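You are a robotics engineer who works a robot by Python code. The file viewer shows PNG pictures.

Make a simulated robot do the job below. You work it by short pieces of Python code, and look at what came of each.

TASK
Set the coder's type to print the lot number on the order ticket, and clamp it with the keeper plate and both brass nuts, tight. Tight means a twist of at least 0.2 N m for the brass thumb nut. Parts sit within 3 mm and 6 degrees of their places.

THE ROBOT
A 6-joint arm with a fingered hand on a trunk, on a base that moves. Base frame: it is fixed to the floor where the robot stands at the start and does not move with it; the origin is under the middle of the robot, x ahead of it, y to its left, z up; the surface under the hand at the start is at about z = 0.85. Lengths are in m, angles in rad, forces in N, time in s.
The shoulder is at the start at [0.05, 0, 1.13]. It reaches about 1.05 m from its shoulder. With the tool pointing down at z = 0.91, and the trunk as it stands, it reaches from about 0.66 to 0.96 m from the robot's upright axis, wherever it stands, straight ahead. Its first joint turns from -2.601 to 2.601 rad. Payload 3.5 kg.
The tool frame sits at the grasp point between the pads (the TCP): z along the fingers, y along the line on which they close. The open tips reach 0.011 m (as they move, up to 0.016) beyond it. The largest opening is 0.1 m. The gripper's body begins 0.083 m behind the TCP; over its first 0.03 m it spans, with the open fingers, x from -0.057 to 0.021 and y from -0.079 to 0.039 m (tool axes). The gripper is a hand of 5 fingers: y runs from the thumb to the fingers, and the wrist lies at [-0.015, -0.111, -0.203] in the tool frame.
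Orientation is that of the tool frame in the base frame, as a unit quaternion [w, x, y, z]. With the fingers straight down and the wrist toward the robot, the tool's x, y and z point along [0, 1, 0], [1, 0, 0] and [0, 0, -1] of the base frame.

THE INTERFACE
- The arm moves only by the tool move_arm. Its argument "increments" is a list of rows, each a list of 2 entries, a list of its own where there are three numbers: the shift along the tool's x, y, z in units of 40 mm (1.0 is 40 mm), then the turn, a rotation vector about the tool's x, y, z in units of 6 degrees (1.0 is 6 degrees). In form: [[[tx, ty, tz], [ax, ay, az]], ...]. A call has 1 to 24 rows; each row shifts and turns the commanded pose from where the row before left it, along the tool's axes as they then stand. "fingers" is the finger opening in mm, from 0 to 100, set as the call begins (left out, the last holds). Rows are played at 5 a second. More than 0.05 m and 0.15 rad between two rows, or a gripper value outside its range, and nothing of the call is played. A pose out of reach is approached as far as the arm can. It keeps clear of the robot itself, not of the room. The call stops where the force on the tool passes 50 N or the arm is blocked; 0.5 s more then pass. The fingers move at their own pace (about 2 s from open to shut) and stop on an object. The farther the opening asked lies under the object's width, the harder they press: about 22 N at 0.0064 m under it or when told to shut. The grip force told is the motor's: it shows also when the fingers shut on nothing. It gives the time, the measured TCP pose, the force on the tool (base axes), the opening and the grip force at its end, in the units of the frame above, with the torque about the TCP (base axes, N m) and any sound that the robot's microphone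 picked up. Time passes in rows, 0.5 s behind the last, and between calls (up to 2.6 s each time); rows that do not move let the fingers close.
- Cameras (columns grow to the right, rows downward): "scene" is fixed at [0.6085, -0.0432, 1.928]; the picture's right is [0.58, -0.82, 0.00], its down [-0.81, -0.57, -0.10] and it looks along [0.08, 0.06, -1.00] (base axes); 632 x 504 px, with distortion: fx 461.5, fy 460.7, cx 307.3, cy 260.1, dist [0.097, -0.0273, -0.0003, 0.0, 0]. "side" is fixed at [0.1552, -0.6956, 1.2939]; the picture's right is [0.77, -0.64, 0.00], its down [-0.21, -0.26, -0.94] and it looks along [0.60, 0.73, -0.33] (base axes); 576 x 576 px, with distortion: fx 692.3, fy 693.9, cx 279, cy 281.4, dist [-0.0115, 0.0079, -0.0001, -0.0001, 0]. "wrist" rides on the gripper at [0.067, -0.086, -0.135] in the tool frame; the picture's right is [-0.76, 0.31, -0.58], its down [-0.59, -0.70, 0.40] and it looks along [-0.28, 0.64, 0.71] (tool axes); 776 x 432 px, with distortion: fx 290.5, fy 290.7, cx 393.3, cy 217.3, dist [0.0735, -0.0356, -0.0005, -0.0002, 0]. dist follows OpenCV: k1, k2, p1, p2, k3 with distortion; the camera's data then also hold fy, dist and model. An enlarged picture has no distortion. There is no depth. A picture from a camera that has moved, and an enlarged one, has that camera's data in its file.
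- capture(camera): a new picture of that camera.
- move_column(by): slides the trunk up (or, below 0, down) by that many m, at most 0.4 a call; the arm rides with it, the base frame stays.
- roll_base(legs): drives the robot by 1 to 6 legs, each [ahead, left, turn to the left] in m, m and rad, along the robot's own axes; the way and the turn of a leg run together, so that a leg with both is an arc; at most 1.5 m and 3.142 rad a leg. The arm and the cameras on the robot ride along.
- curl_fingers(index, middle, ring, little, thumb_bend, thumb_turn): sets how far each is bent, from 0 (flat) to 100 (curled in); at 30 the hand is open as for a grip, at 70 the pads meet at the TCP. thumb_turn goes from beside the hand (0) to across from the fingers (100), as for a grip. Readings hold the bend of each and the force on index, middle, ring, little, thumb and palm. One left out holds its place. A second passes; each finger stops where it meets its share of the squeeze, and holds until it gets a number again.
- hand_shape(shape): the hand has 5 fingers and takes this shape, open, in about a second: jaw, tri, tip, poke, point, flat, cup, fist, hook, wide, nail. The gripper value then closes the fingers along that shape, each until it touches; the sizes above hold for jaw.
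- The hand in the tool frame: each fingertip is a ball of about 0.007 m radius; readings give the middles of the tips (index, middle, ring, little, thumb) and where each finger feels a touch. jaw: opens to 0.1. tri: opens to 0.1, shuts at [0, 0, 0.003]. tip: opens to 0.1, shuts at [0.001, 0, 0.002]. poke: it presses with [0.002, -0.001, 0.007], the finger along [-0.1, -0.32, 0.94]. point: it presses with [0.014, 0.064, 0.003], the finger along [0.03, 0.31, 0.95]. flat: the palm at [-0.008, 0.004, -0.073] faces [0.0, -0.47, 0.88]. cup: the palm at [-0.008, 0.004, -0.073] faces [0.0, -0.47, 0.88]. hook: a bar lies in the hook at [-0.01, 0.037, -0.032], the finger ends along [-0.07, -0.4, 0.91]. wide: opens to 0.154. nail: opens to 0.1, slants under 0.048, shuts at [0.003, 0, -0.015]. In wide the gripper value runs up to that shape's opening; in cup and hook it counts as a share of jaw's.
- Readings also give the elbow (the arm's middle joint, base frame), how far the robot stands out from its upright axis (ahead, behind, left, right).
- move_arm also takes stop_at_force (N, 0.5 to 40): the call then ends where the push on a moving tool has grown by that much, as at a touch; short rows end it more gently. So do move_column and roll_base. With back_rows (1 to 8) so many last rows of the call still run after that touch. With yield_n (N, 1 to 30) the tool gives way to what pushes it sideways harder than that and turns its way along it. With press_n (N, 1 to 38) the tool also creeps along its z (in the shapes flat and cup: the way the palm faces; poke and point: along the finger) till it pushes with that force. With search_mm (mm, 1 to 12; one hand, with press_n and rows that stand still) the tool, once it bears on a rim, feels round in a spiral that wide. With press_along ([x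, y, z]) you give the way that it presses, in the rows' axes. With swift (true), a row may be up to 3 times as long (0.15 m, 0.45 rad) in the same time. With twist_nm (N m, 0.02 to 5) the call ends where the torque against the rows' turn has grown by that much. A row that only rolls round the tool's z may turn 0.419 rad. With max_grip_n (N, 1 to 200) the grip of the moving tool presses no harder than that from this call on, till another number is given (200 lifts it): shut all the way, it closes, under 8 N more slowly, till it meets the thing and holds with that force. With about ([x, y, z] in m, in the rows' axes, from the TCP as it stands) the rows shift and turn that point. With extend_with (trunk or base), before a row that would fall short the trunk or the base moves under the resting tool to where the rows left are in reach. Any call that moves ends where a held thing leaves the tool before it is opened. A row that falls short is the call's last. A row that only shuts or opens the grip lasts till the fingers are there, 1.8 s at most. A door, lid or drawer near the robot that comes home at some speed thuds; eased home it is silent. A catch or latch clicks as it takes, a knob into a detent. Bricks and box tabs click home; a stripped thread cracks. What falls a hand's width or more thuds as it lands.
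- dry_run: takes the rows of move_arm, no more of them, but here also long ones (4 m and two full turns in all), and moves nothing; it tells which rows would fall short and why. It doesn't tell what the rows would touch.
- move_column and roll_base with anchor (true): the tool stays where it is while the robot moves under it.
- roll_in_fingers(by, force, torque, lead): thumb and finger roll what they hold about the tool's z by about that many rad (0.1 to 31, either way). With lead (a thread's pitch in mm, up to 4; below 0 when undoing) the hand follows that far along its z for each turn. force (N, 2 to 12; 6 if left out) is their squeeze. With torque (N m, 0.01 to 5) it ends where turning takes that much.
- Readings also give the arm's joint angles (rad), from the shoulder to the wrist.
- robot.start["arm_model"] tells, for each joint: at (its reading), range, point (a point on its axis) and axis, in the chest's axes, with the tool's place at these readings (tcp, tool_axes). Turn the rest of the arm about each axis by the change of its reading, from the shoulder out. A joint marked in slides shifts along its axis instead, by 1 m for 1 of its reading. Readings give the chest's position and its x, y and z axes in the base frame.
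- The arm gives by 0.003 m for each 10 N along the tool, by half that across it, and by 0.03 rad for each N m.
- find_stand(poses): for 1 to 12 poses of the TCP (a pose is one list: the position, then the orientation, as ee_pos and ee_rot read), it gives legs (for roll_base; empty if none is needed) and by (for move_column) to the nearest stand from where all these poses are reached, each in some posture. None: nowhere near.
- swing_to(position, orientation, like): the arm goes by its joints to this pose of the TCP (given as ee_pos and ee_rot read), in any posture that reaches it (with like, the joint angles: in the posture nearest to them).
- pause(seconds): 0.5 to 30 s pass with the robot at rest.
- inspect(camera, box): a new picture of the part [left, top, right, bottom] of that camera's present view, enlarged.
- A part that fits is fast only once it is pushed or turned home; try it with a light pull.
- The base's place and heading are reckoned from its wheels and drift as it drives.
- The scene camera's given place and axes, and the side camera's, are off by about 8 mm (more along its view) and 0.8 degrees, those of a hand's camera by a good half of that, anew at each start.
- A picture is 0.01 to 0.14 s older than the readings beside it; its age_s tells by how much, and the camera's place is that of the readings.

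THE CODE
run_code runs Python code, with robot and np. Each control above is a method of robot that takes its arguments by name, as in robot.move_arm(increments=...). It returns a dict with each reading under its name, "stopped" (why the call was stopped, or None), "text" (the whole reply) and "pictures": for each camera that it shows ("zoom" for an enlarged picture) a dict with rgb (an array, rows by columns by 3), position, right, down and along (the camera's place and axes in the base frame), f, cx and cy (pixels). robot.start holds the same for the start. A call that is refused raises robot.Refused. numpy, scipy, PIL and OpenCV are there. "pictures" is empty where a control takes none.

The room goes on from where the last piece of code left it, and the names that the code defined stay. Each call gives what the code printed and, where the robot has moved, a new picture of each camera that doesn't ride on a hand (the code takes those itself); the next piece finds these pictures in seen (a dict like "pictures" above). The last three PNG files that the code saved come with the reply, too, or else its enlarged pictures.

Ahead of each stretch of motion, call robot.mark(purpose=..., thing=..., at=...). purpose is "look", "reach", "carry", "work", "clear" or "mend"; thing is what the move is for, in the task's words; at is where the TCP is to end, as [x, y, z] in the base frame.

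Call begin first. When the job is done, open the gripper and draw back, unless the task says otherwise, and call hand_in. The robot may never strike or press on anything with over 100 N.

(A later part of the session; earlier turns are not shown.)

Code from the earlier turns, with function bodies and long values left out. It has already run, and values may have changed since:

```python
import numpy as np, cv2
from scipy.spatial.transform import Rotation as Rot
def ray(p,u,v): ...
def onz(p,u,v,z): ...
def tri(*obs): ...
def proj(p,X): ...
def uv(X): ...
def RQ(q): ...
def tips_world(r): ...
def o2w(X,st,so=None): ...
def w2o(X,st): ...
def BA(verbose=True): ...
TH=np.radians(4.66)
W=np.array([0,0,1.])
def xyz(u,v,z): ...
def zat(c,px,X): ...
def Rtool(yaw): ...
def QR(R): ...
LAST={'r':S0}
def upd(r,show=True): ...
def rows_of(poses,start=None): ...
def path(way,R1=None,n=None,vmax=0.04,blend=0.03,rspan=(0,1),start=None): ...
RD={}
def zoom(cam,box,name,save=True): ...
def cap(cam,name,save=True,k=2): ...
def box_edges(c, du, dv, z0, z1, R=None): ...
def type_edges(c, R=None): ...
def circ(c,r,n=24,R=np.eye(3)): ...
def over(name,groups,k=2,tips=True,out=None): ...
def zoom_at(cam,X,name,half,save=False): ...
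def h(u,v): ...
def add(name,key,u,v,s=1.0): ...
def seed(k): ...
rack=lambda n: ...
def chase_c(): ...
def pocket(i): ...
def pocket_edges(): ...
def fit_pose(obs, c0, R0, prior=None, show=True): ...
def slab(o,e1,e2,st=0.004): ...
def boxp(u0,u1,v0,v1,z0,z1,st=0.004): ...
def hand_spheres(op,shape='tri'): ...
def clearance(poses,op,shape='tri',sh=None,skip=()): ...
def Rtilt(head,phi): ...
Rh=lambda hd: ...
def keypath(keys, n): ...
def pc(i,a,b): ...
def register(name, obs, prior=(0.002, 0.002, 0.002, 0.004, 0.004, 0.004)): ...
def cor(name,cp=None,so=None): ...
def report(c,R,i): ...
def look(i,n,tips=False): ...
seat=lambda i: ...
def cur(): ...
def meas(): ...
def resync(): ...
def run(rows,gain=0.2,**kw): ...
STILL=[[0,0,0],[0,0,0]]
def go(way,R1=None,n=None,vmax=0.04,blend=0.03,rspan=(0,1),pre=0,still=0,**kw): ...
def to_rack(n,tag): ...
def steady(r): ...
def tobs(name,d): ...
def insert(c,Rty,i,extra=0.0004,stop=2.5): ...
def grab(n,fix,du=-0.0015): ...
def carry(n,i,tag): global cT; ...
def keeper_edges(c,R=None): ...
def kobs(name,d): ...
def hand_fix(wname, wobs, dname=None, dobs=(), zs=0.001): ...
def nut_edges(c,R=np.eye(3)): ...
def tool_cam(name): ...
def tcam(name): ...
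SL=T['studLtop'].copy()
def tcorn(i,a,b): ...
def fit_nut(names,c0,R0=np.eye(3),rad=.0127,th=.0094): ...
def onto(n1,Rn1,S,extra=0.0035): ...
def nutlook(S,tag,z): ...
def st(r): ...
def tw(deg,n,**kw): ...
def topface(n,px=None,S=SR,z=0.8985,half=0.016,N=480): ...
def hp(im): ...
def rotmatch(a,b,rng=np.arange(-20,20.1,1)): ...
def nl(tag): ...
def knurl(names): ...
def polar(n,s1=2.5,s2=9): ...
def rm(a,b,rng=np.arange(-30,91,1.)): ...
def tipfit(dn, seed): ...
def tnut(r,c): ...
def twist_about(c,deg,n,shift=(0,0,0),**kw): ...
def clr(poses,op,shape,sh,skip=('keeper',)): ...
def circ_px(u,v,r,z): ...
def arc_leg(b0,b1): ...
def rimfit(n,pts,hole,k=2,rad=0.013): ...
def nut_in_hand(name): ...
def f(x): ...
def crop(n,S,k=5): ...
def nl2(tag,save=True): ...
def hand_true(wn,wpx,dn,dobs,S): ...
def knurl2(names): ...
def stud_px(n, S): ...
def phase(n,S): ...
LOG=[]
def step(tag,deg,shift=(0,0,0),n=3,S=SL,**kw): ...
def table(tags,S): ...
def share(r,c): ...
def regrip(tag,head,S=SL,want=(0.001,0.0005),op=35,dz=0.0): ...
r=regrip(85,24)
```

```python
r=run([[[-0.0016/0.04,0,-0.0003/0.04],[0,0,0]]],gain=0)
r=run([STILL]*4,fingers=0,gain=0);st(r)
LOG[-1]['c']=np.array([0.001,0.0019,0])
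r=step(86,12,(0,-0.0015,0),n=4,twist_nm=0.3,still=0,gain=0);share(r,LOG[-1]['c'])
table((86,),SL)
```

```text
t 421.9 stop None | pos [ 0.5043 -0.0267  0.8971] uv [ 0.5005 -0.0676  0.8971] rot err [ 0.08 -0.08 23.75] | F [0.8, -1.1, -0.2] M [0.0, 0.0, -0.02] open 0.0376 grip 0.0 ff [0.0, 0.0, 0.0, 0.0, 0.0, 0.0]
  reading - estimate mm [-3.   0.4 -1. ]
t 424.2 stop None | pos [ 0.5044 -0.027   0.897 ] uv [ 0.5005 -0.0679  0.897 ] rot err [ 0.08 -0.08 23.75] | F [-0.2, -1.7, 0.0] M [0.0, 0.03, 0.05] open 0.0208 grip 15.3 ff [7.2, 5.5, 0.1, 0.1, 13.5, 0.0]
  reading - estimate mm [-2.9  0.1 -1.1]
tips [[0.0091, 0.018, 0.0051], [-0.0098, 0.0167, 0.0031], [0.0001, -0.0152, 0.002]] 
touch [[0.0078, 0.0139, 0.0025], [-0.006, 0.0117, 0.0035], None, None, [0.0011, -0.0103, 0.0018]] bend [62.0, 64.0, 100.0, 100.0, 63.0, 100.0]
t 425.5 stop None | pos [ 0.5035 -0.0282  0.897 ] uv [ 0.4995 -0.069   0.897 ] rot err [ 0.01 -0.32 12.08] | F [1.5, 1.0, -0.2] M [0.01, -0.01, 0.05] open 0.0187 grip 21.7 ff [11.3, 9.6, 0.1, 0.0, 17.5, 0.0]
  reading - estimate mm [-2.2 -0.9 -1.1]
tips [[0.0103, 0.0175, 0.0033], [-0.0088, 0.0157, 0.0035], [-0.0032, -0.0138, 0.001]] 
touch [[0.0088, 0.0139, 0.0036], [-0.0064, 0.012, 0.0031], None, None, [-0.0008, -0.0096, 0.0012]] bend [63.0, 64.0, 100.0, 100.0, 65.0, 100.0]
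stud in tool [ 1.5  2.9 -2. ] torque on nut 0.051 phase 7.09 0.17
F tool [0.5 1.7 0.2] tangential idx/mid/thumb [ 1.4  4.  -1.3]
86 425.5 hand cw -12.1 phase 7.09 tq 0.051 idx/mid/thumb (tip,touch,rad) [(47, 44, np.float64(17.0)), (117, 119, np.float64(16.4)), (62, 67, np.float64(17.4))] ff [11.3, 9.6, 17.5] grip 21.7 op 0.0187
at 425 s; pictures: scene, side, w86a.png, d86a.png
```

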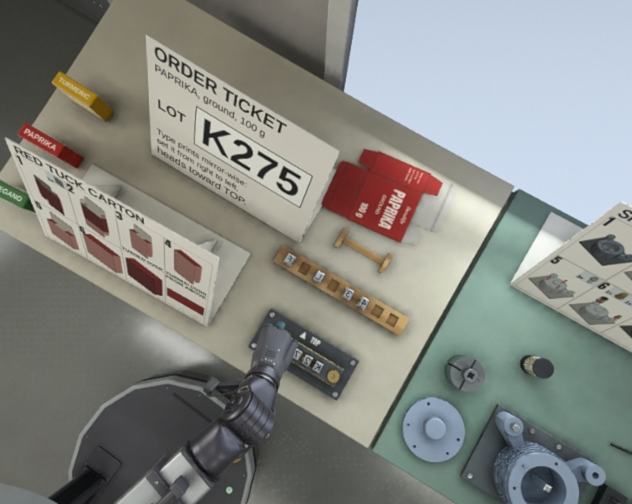

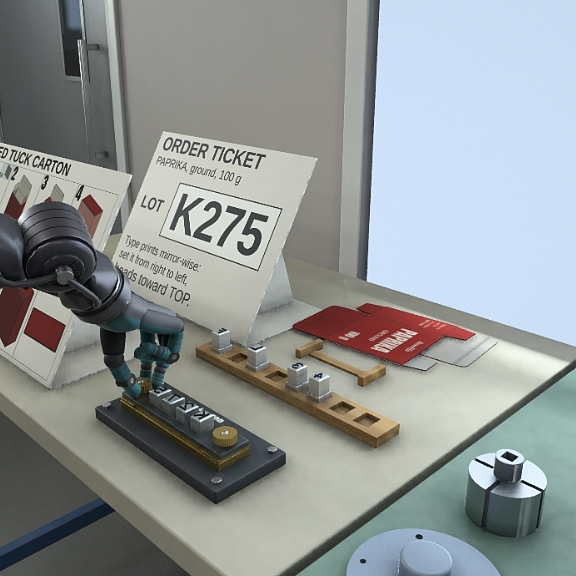

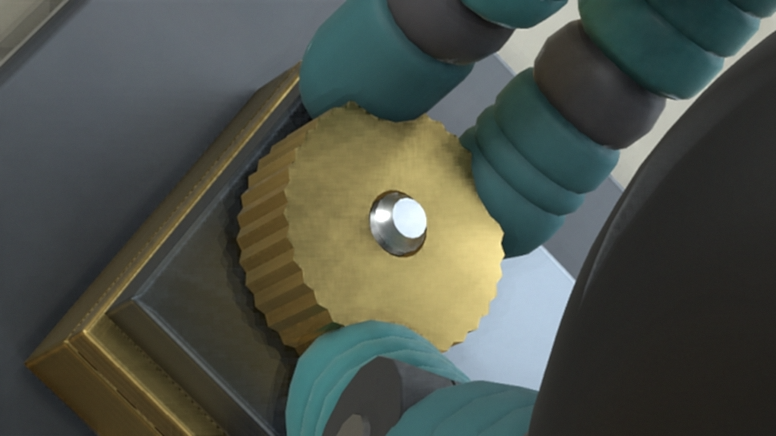

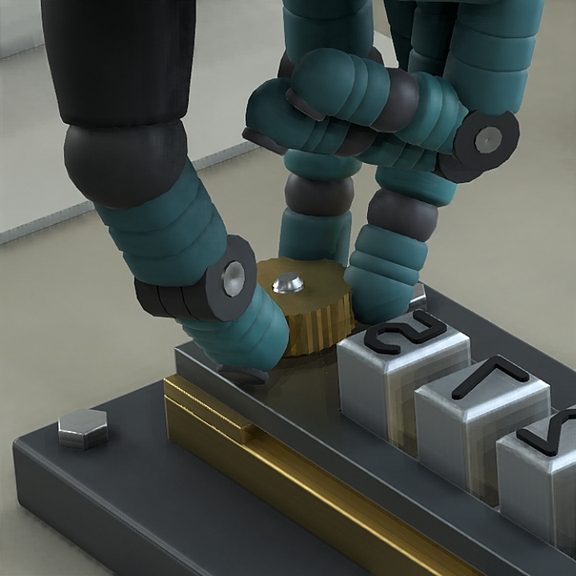

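```python
r=step(87,8,(0.002,-0.002,0),n=3,twist_nm=0.3,still=0,gain=0);share(r,LOG[-1]['c'])
table((87,),SL)
```

```text
t 426.7 stop None | pos [ 0.5016 -0.0254  0.8979] uv [ 0.4979 -0.0661  0.8979] rot err [ 0.1  -0.56  3.94] | F [4.7, 0.8, -0.2] M [-0.04, -0.08, 0.11] open 0.0175 grip 21.7 ff [12.8, 12.2, 0.0, 0.1, 16.6, 0.0]
  reading - estimate mm [-1.3  0.1 -0.2]
tips [[0.0078, 0.0174, 0.0039], [-0.0099, 0.017, 0.0041], [-0.0014, -0.0149, 0.002]] 
touch [[0.0062, 0.0152, 0.0048], [-0.0075, 0.0138, 0.004], None, None, [-0.0017, -0.0088, 0.0021]] bend [61.0, 62.0, 100.0, 100.0, 65.0, 100.0]
stud in tool [-0.   3.5 -2. ] torque on nut 0.11 phase 9.77 0.16
F tool [0.1 4.8 0.2] tangential idx/mid/thumb [3.2 2.8 2.8]
87 426.7 hand cw -3.9 phase 9.77 tq 0.11 idx/mid/thumb (tip,touch,rad) [(57, 58, np.float64(16.0)), (122, 122, np.float64(16.8)), (82, 78, np.float64(18.4))] ff [12.8, 12.2, 16.6] grip 21.7 op 0.0175
at 427 s; pictures: scene, side, w87a.png, d87a.png
```

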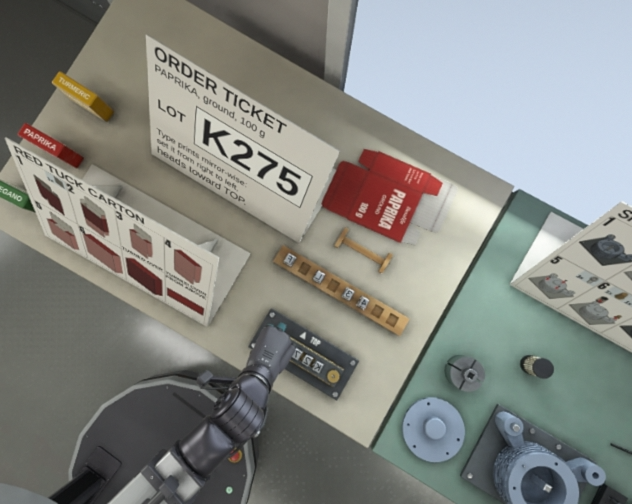

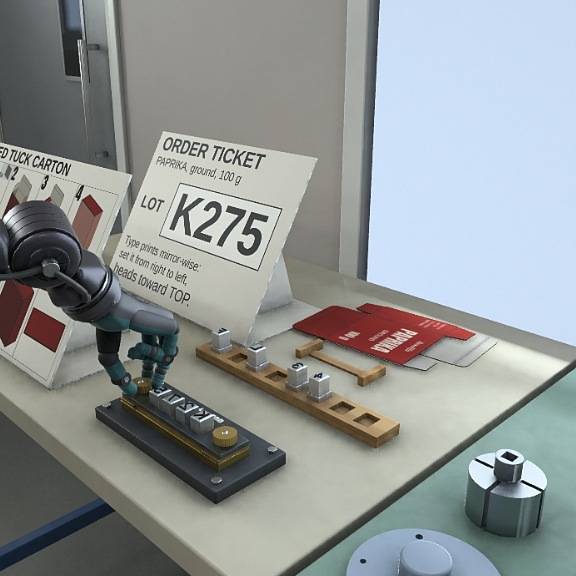

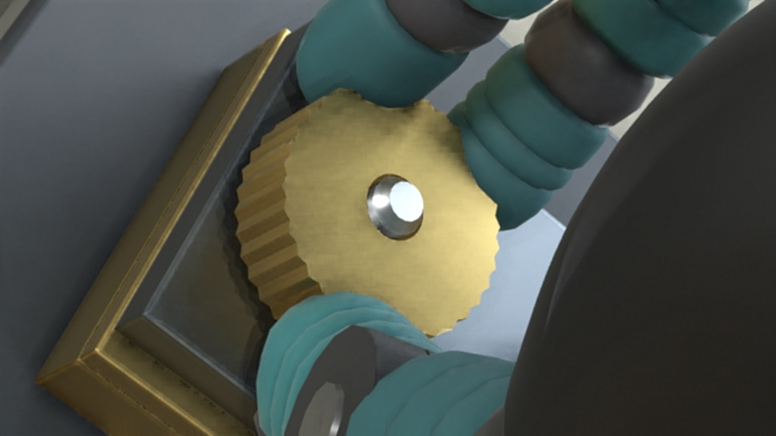

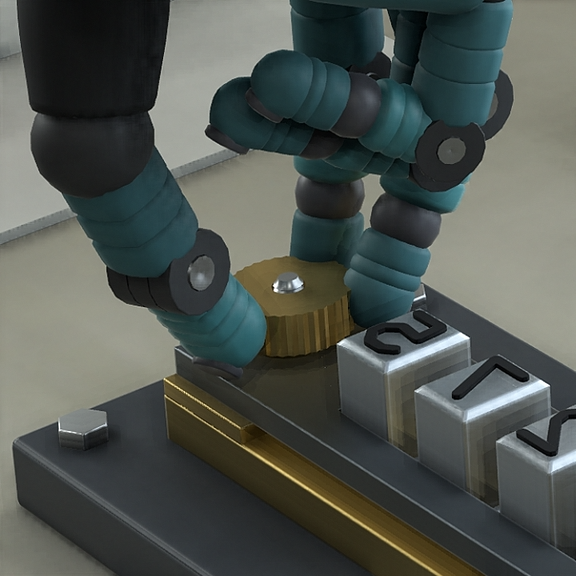

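```python
c=LOG[-1]['c']
Q=Rot.from_rotvec([0,0,np.radians(4.25)]).as_matrix();c0=np.array([c[0],c[1],0]);t=c0-Q@c0
rows=[[list(map(float,(t+np.array([0,-0.001*(i<3),0]))/0.04)),[0,0,4.25/6]] for i in range(8)]
r=run(rows,twist_nm=0.14,gain=0);st(r);nl2(88)
def log(tag,S=SL):
    r=LAST['r'];ph,amp,px=phase(f'w{tag}a',S);c=onz(tcam(f'w{tag}a'),*px,-0.002)
    LOG.append(dict(tag=tag,c=c,t=tnut(r,c),ph=ph));print('stud in tool',(1000*c).round(1),'torque on nut',LOG[-1]['t'],'phase',ph,amp)
log(88);table((87,88),SL)
```

```text
t 429.7 stop None | pos [ 0.5018 -0.0233  0.8982] uv [ 0.4982 -0.064   0.8982] rot err [ -0.14  -0.5  -29.82] | F [11.9, 0.9, 0.0] M [-0.03, -0.08, 0.27] open 0.0174 grip 21.7 ff [17.6, 13.0, 0.0, 0.1, 15.3, 0.1]
  reading - estimate mm [1.6 0.1 0.1]
tips [[0.0091, 0.0184, 0.0043], [-0.0095, 0.018, 0.0043], [-0.0004, -0.0135, 0.0019]] 
touch [[0.0068, 0.016, 0.0037], [-0.0071, 0.0151, 0.0036], None, None, [0.0003, -0.0082, 0.002]] bend [60.0, 61.0, 100.0, 100.0, 65.0, 100.0]
stud in tool [ 0.2  4.1 -2. ] torque on nut 0.248 phase 5.54 0.15
87 426.7 hand cw -3.9 phase 9.77 tq 0.11 idx/mid/thumb (tip,touch,rad) [(57, 58, np.float64(16.0)), (122, 122, np.float64(16.8)), (82, 78, np.float64(18.4))] ff [12.8, 12.2, 16.6] grip 21.7 op 0.0175
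88 429.7 hand cw 29.8 phase 5.54 tq 0.248 idx/mid/thumb (tip,touch,rad) [(88, 91, np.float64(16.8)), (155, 154, np.float64(17.0)), (118, 120, np.float64(17.6))] ff [17.6, 13.0, 15.3] grip 21.7 op 0.0174
at 430 s; pictures: scene, side, w88a.png, d88a.png
```

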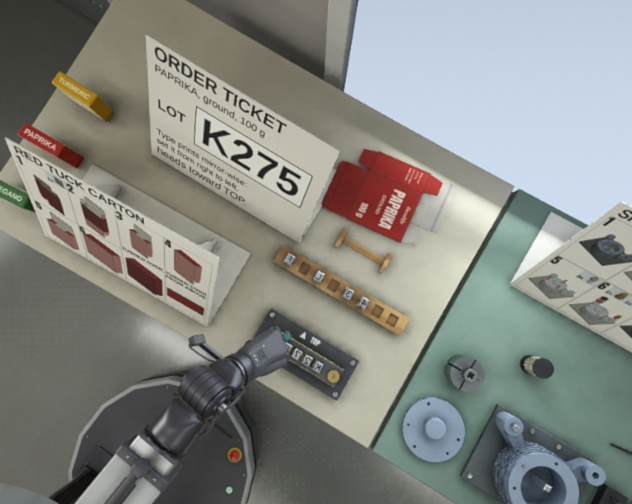

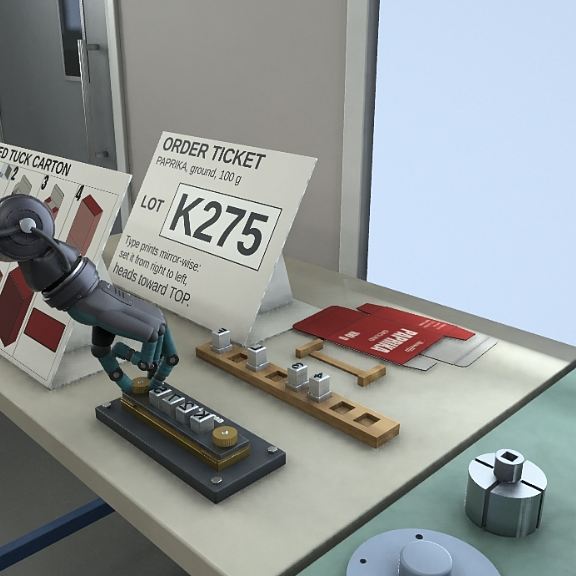

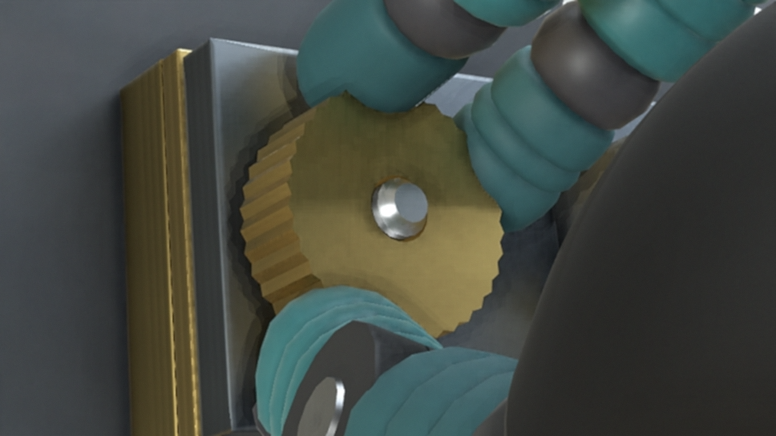

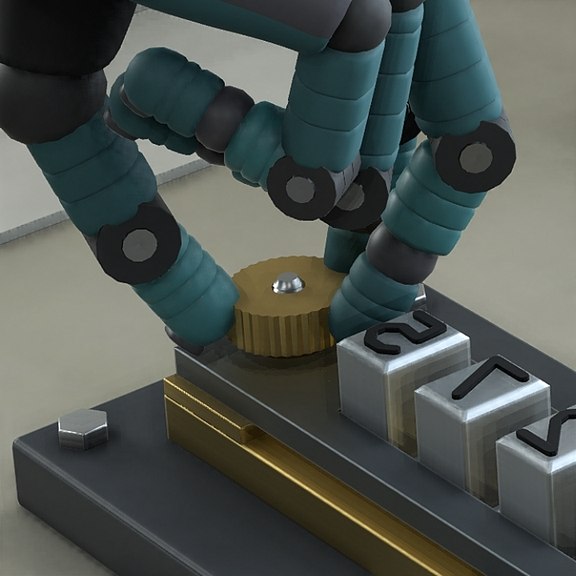

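```python
for _ in range(2):
    r=upd(robot.pause(seconds=0.5));print('on nut',tnut(r,LOG[-1]['c']),r['touch'])
nl2(89);log(89)
```

```text
t 430.2 stop None | pos [ 0.5018 -0.0233  0.8982] uv [ 0.4982 -0.064   0.8982] rot err [ -0.14  -0.5  -29.82] | F [11.3, 1.5, 0.6] M [-0.01, -0.1, 0.23] open 0.0173 grip 21.3 ff [17.1, 13.0, 0.0, 0.0, 15.3, 0.0]
on nut 0.207 [[0.0074, 0.0158, 0.0042], [-0.0071, 0.0147, 0.0039], None, None, [0.0003, -0.0076, 0.0015]]
t 430.7 stop None | pos [ 0.5018 -0.0235  0.8982] uv [ 0.4982 -0.0642  0.8982] rot err [ -0.14  -0.5  -29.82] | F [10.5, 0.6, -0.5] M [-0.03, -0.07, 0.18] open 0.0173 grip 21.9 ff [16.7, 14.8, 0.1, 0.0, 15.7, 0.0]
on nut 0.162 [[0.0075, 0.0164, 0.0037], [-0.007, 0.0149, 0.0036], None, None, [0.0005, -0.0084, 0.0023]]
stud in tool [ 0.4  3.9 -2. ] torque on nut 0.164 phase 6.52 0.16
at 431 s; pictures: scene, side, w89a.png, d89a.png
```

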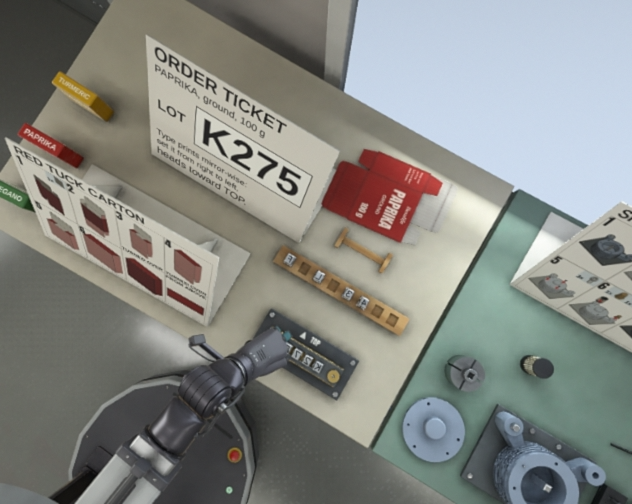

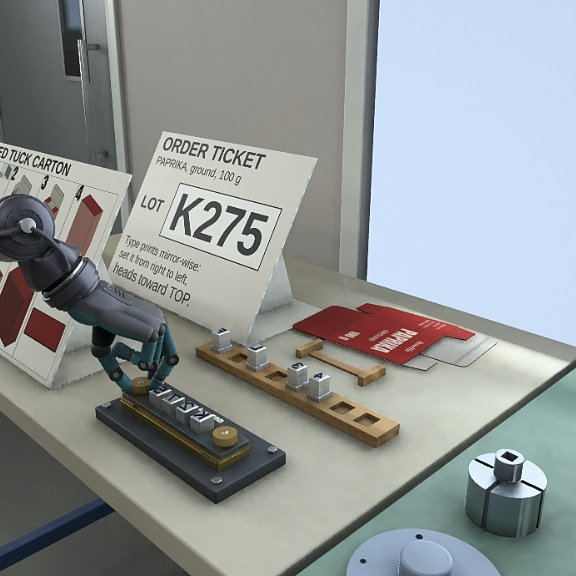

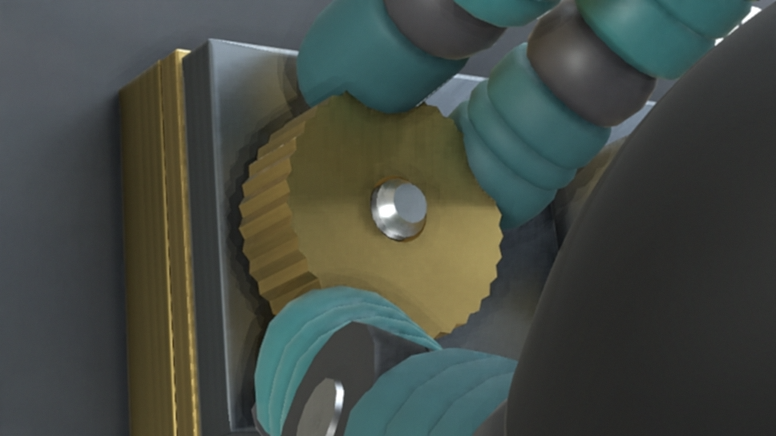

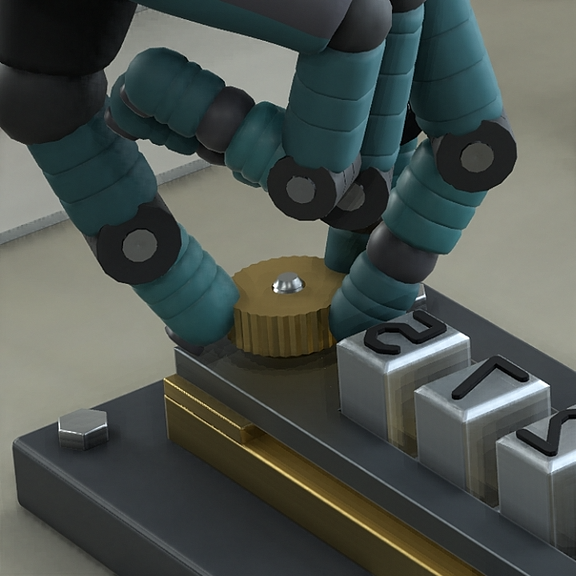

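```python
r=step(90,17,(0,-0.0008,0),n=4,twist_nm=0.15,still=0,gain=0);share(r,LOG[-1]['c']);table((89,90),SL)
```

```text
t 431.9 stop None | pos [ 0.5006 -0.0243  0.8983] uv [ 0.497  -0.0649  0.8983] rot err [  0.03  -0.67 -47.27] | F [7.3, -6.2, 1.1] M [-0.01, -0.05, 0.15] open 0.0173 grip 22.4 ff [16.7, 12.2, 0.1, 0.0, 15.8, 0.0]
  reading - estimate mm [ 0.3 -2.2  0.2]
tips [[0.0074, 0.0197, 0.0046], [-0.0091, 0.0155, 0.0033], [-0.0008, -0.0122, 0.0022]] 
touch [[0.0062, 0.0157, 0.004], [-0.0059, 0.0121, 0.0028], None, None, [0.0001, -0.0086, 0.0018]] bend [59.0, 64.0, 100.0, 100.0, 65.0, 100.0]
stud in tool [ 3.1  3.6 -2. ] torque on nut 0.178 phase 9.6 0.17
F tool [ 0.4  9.6 -1. ] tangential idx/mid/thumb [9.1 2.9 2.2]
89 430.7 hand cw 29.8 phase 6.52 tq 0.164 idx/mid/thumb (tip,touch,rad) [(89, 90, np.float64(16.9)), (150, 154, np.float64(17.1)), (117, 120, np.float64(17.6))] ff [16.7, 14.8, 15.7] grip 21.9 op 0.0173
90 431.9 hand cw 47.3 phase 9.6 tq 0.178 idx/mid/thumb (tip,touch,rad) [(122, 123, np.float64(16.6)), (183, 184, np.float64(17.0)), (123, 123, np.float64(16.3))] ff [16.7, 12.2, 15.8] grip 22.4 op 0.0173
at 432 s; pictures: scene, side, w90a.png, d90a.png
```

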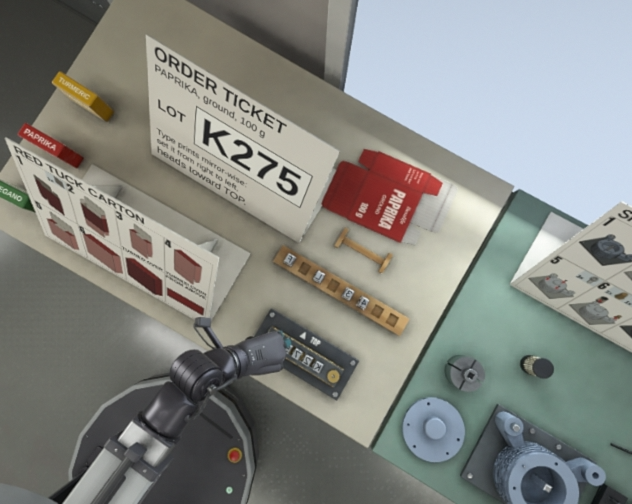

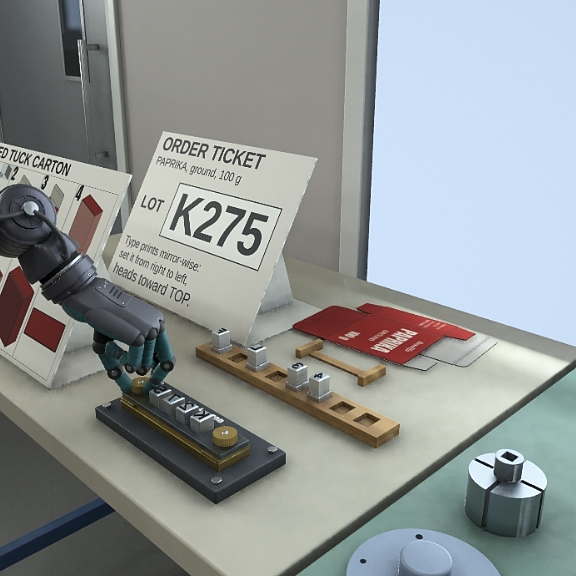

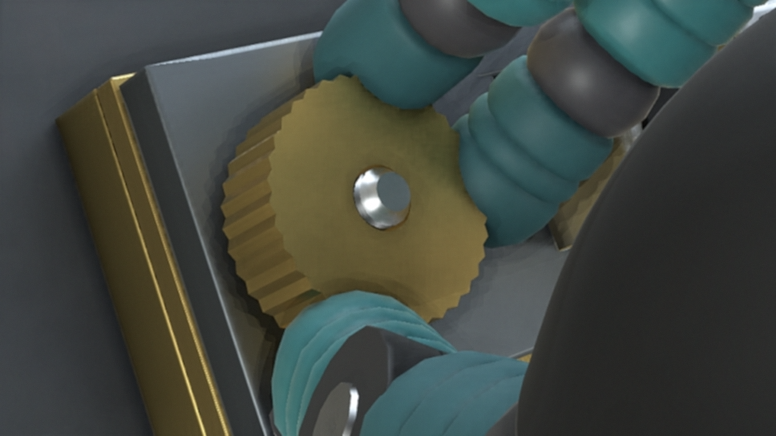

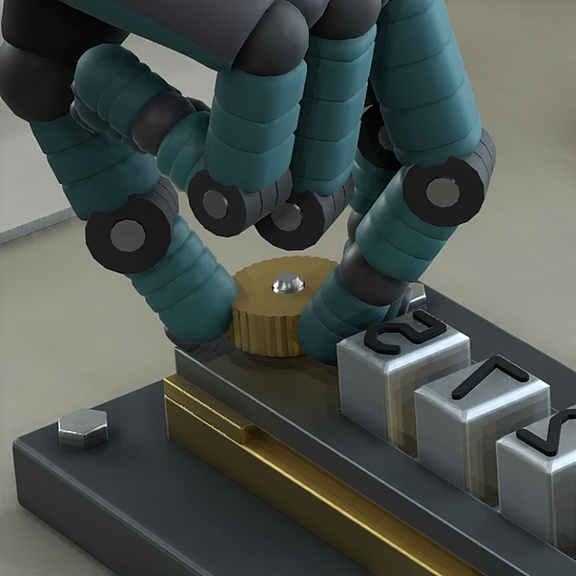

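```python
r=regrip(91,10,want=(0.0012,0.0),op=34)
```

```text
t 436.4 stop None | pos [ 0.5048 -0.0252  0.8973] uv [ 0.5011 -0.0661  0.8973] rot err [-0.08 -0.08  9.63] | F [0.5, 0.2, -0.5] M [-0.01, -0.03, 0.04] open 0.0339 grip 0.0 ff [0.1, 0.0, 0.0, 0.1, 0.1, 0.0]
  reading - estimate mm [-2.4  0.2 -0.8]
stud in tool [ 0.4  0.8 -2. ] phase 2.46 0.17 (np.float64(410.5), np.float64(214.08))
at 436 s; pictures: scene, side, w91a.png, d91a.png
```

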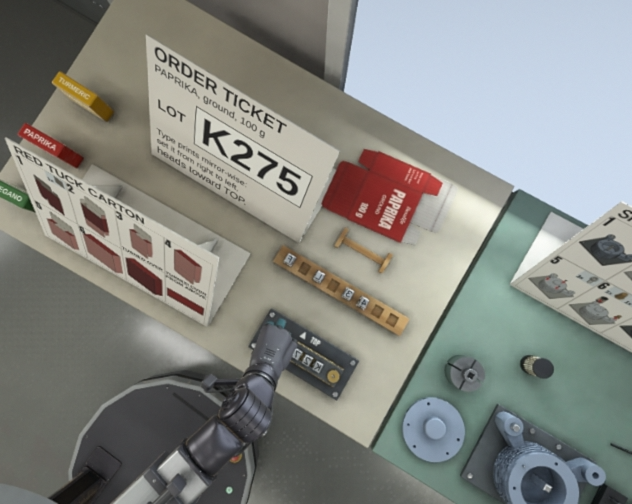

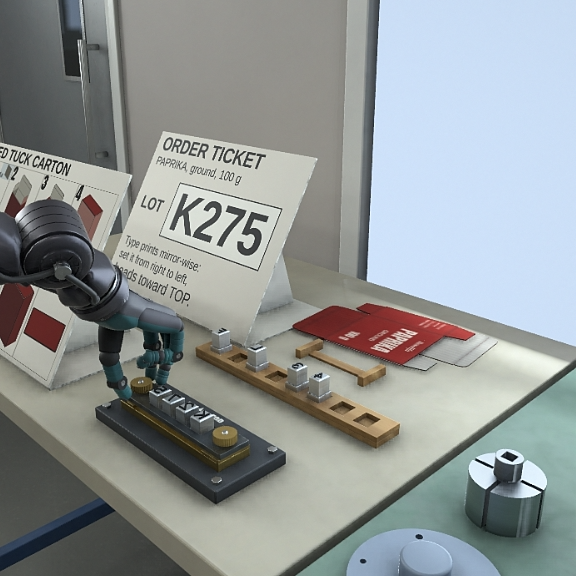

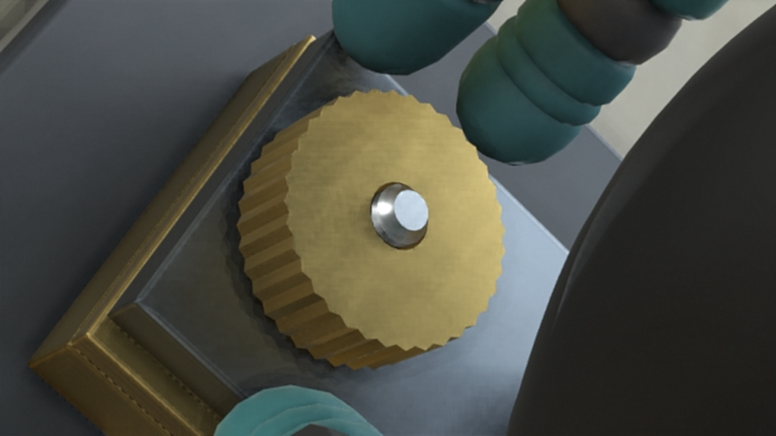

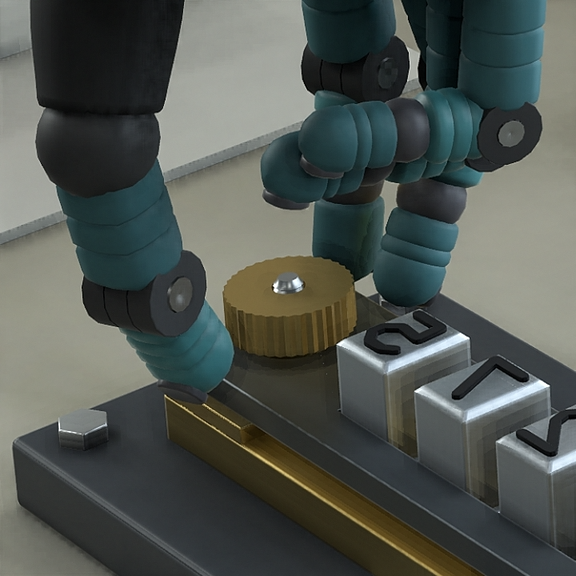

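```python
print(LAST['r']['fingertips'])
c=hand_true('w91a',(411,210),'d91a',[([-0.0085,0.0240,0.004],(411,272))],SL)
knurl2(['d88a','d89a','d90a','d91a'])
```

```text
[[0.0073, 0.0245, 0.0034], [-0.009, 0.0236, 0.0039], [-0.0239, -0.0176, -0.0407], [-0.0339, -0.0152, -0.0489], [0.0004, -0.0255, 0.0029]]
w91a TCP uv [ 0.4948 -0.0634  0.8978] stud in tool [ 0.88  0.65 -2.7 ] [-0.8  0.6 -2.2  2.4]
at 436 s; pictures: knurl.png
```

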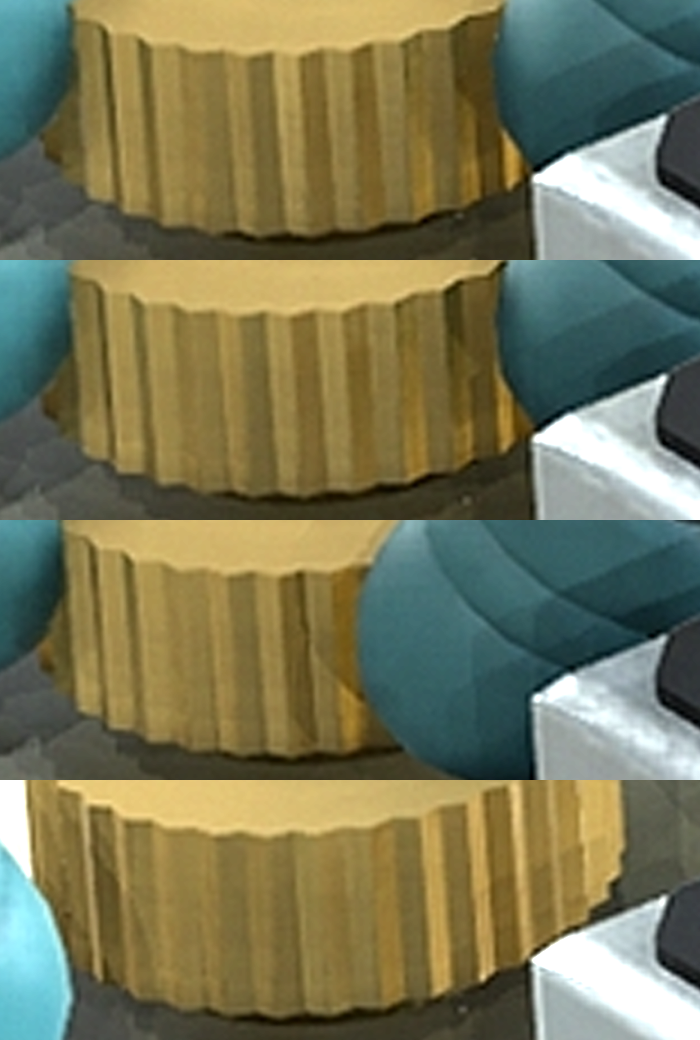

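```python
r=run([[[0.0005/0.04,0,-0.0006/0.04],[0,0,0]]],gain=0)
r=run([STILL]*7,fingers=0,gain=0);st(r)
LOG[-1]['c']=np.array([0.0003,0.002,0])
r=step(92,10,(0.0008,-0.0035,0),n=4,twist_nm=0.33,still=0,gain=0);share(r,LOG[-1]['c']);table((92,),SL)
```

```text
t 436.8 stop None | pos [ 0.504  -0.025   0.8981] uv [ 0.5003 -0.0659  0.8981] rot err [-0.08 -0.08  9.63] | F [0.7, -0.1, -0.3] M [0.03, 0.02, 0.0] open 0.0339 grip 0.0 ff [0.1, 0.1, 0.0, 0.1, 0.1, 0.0]
  reading - estimate mm [-3.1 -0.1 -0.6]
t 439.4 stop None | pos [ 0.5042 -0.0249  0.8979] uv [ 0.5005 -0.0658  0.8979] rot err [ 0.01 -0.16  9.56] | F [0.7, 0.3, 1.4] M [0.04, -0.02, -0.07] open 0.014 grip 21.6 ff [13.1, 10.5, 0.1, 0.0, 20.4, 0.0]
  reading - estimate mm [-2.9  0.  -0.8]
tips [[0.0093, 0.0156, 0.0041], [-0.0094, 0.0156, 0.004], [0.0011, -0.0173, 0.004]] 
touch [[0.0078, 0.0107, 0.0032], [-0.0062, 0.0126, 0.0039], None, None, [-0.0002, -0.0112, 0.0033]] bend [63.0, 64.0, 100.0, 100.0, 63.0, 100.0]
t 440.6 stop None | pos [ 0.5042 -0.0234  0.8981] uv [ 0.5006 -0.0643  0.8981] rot err [-0.23 -0.25 -0.2 ] | F [8.4, 2.7, -0.9] M [-0.02, -0.14, 0.07] open 0.0131 grip 22.3 ff [15.5, 11.9, 0.0, 0.0, 17.8, 0.1]
  reading - estimate mm [ 0.9  0.8 -0.6]
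tips [[0.0105, 0.0145, 0.0035], [-0.0105, 0.016, 0.004], [-0.0031, -0.0149, 0.0019]] 
touch [[0.0078, 0.0112, 0.004], [-0.0073, 0.013, 0.0044], None, None, [-0.0017, -0.0094, 0.0021]] bend [63.0, 62.0, 100.0, 100.0, 65.0, 100.0]
stud in tool [-1.4  2.  -2. ] torque on nut 0.054 phase 2.88 0.17
F tool [2.  8.6 0.9] tangential idx/mid/thumb [-3.   5.   2.3]
92 440.6 hand cw 0.2 phase 2.88 tq 0.054 idx/mid/thumb (tip,touch,rad) [(47, 45, np.float64(17.2)), (123, 119, np.float64(16.7)), (84, 88, np.float64(17.0))] ff [15.5, 11.9, 17.8] grip 22.3 op 0.0131
at 441 s; pictures: scene, side, w92a.png, d92a.png
```

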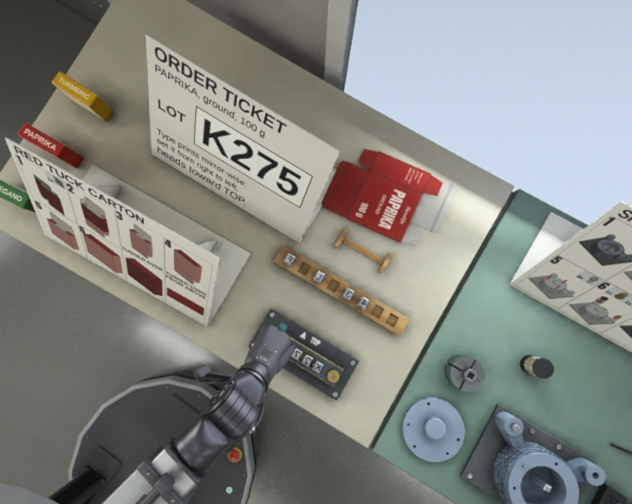

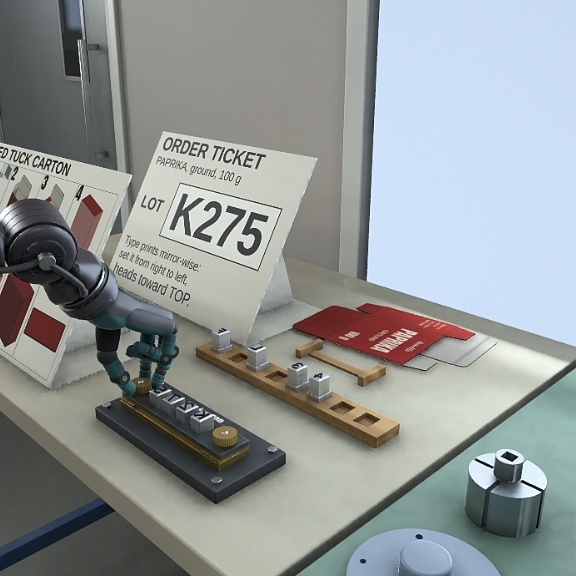

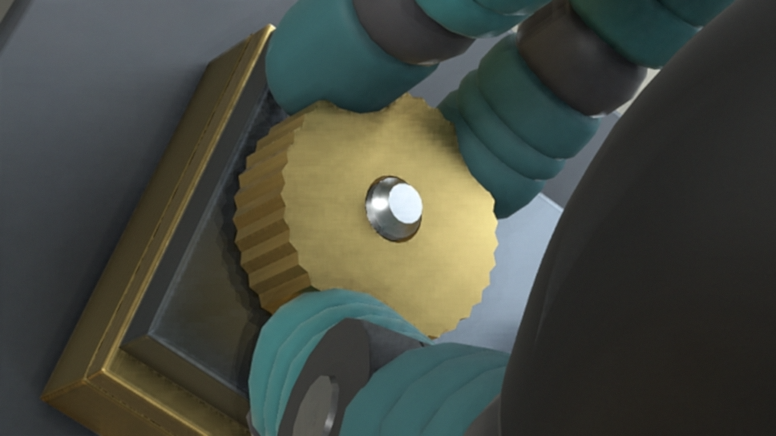

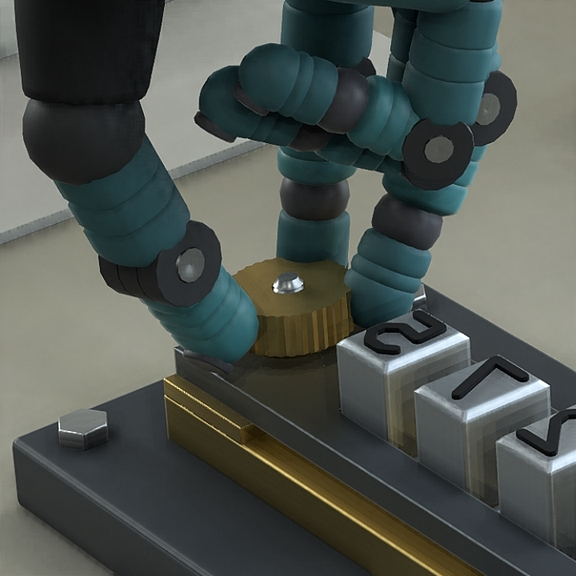

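```python
r=step(93,42,(0,-0.001,0),n=10,twist_nm=0.19,still=0,gain=0);share(r,LOG[-1]['c']);table((92,93),SL)
```

```text
t 445.1 stop None | pos [ 0.4993 -0.0277  0.8993] uv [ 0.4954 -0.0682  0.8993] rot err [ -0.56  -0.44 -42.2 ] | F [-2.6, -12.8, 0.5] M [-0.09, -0.07, 0.04] open 0.0138 grip 22.0 ff [16.7, 4.6, 0.1, 0.0, 17.4, 0.0]
  (estimate reset)
tips [[0.0056, 0.0192, 0.0039], [-0.0102, 0.0095, 0.0006], [0.0015, -0.0143, 0.0018]] 
touch [[0.0059, 0.0149, 0.0044], [-0.0047, 0.0068, 0.0013], None, None, [0.0041, -0.0099, 0.0025]] bend [58.0, 70.0, 100.0, 100.0, 64.0, 100.0]
stud in tool [ 6.3  2.1 -2. ] torque on nut 0.1 phase 2.39 0.13
F tool [-11.7   5.7  -0.4] tangential idx/mid/thumb [0.9 2.9 4.2]
92 440.6 hand cw 0.2 phase 2.88 tq 0.054 idx/mid/thumb (tip,touch,rad) [(47, 45, np.float64(17.2)), (123, 119, np.float64(16.7)), (84, 88, np.float64(17.0))] ff [15.5, 11.9, 17.8] grip 22.3 op 0.0131
93 445.1 hand cw 42.2 phase 2.39 tq 0.1 idx/mid/thumb (tip,touch,rad) [(134, 134, np.float64(17.1)), (198, 199, np.float64(18.1)), (116, 122, np.float64(17.1))] ff [16.7, 4.6, 17.4] grip 22.0 op 0.0138
at 445 s; pictures: scene, side, w93a.png, d93a.png
```

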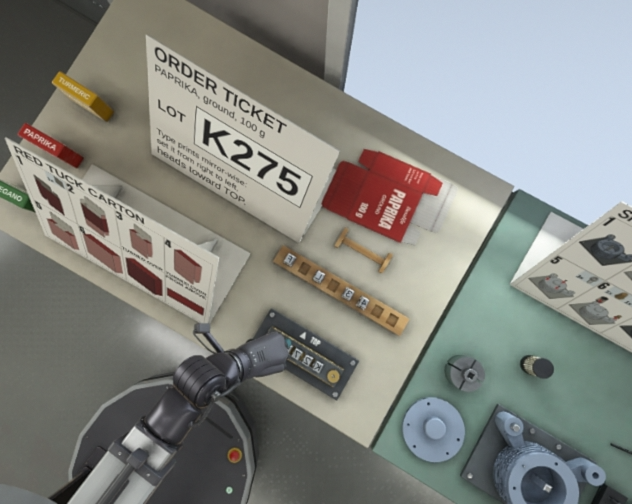

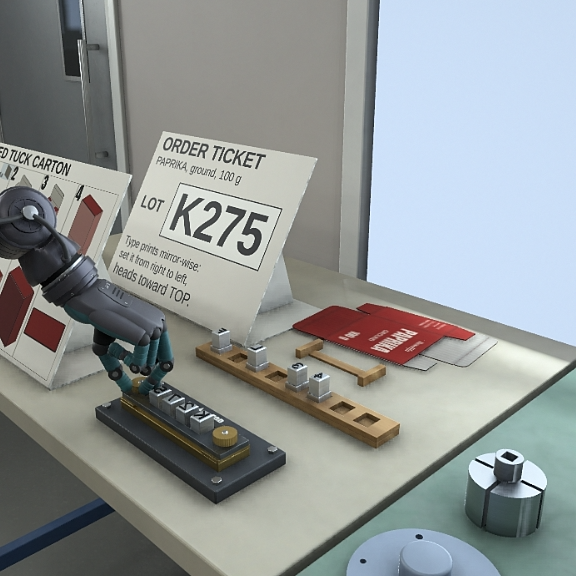

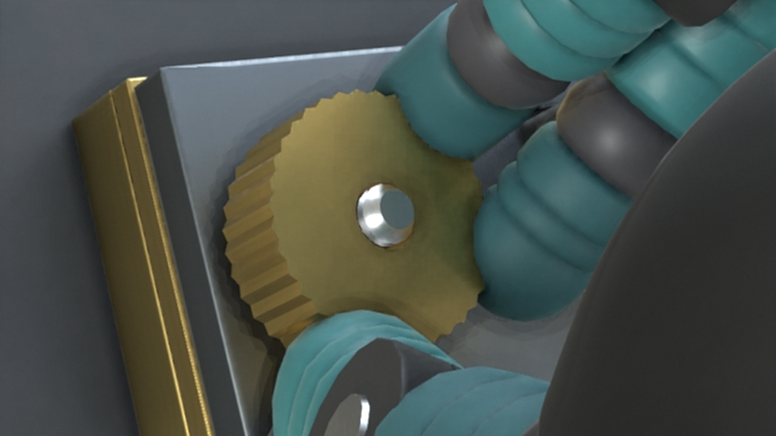

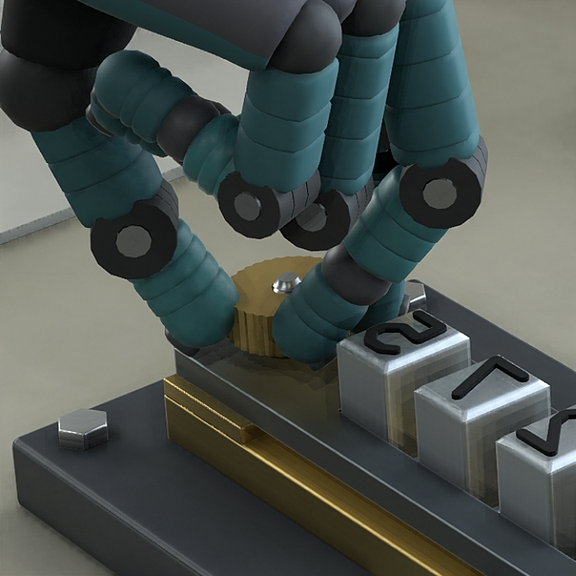

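```python
seen_t=set();mz=[]
for k,r in RD.items():
    if r['time_s'] in seen_t: continue
    seen_t.add(r['time_s'])
    if r['gripper_force']>9 and r['shape']!='tri': print(k,r['time_s'],r['shape'],r['gripper_force'],r['finger forces'],r['opening'],[r['fingertips'][i] for i in(0,4)],r.get('touch'))
    if r['gripper_force']<7 and max(np.abs(r['ft_force']))<1.6: mz.append(r['wrist_torque'][2])
print(len(mz),np.mean(mz).round(4),np.std(mz).round(4))
for k,r in RD.items():
    if k in('w10a','w11a','w12a','w5a','w6a','w7a','w8a','w9a'): print(k,r['shape'],r['gripper_force'],r['finger forces'],r['opening'])
try:
    import mujoco;print('mujoco')
except Exception as e: print(e)
```

```text
w3a 10.2 tip 14.7 [4.0, 0.1, 0.0, 0.0, 4.1, 0.0] 0.0202 [[0.0, 0.0179, 0.0039], [-0.0002, -0.0136, 0.0031]] [[0.0003, 0.0128, 0.0017], None, None, None, [0.0009, -0.0069, 0.0032]]
52 0.0038 0.0184
w7a tri 0.1 [0.0, 0.1, 0.0, 0.0, 0.0, 0.0] 0.0359
w8a tri 11.5 [6.1, 5.0, 0.0, 0.1, 10.5, 0.1] 0.0155
w9a tri 7.2 [3.8, 2.8, 0.0, 0.1, 6.7, 0.1] 0.0156
w10a tri 7.6 [0.7, 4.1, 0.0, 0.0, 4.4, 0.0] 0.013
w11a tri 7.3 [0.4, 6.8, 0.0, 0.0, 6.6, 0.0] 0.0136
w12a tip 0.0 [0.0, 0.0, 0.0, 0.1, 0.0, 0.0] 0.0365
mujoco
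at 445 s; pictures: none, as the robot has not moved
```

```python
def regrip(tag,head,S=SL,want=(0.001,0.0005),op=33,dz=0.0):
    r=LAST['r'];c=LOG[-1]['c'];p,R=cur();F=R.T@np.array(r['ft_force'])
    cc=c+F*0.00022;cc[2]=0;axis=p+R@cc
    h0=np.degrees(Rot.from_matrix(R@Rtool(TH).T).as_rotvec()[2]);n=int(abs(head-h0)/7.5)+2
    P=[(axis-R@(cc*.4+np.array([*want,0])*.6),R)]
    t=(np.arange(n)+.5)/n;w=np.minimum(1,np.minimum(t,1-t)/.2*.7+.3);s=np.cumsum(w)/w.sum()
    for f in s:
        Q=R@Rot.from_rotvec([0,0,-np.radians(head-h0)*f]).as_matrix();g_=min(1,.6+f*2)
        off=cc*(1-g_)+np.array([*want,0])*g_
        P.append((axis-Q@off+W*(0.002*np.sin(np.pi*f)+dz*f),Q))
    r=run(rows_of(P),fingers=op,gain=0);nl2(tag);log(tag,S);print(r['fingertips']);return r
r=regrip(94,22,want=(0.0005,0.0));knurl2(['d91a','d92a','d93a','d94a'])
```

```text
t 447.6 stop None | pos [ 0.5059 -0.0216  0.8985] uv [ 0.5025 -0.0626  0.8985] rot err [-0.06 -0.41 22.  ] | F [0.5, 0.4, -0.2] M [0.01, -0.02, 0.04] open 0.0339 grip 0.1 ff [0.0, 0.1, 0.1, 0.1, 0.0, 0.0]
  (estimate reset)
stud in tool [-1.5 -1.9 -2. ] torque on nut 0.039 phase 0.92 0.17
[[0.0088, 0.024, 0.0042], [-0.0091, 0.024, 0.0051], [-0.0239, -0.0169, -0.0406], [-0.0332, -0.0163, -0.0483], [0.0016, -0.0252, 0.0033]]
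at 448 s; pictures: scene, side, w94a.png, d94a.png, knurl.png
```

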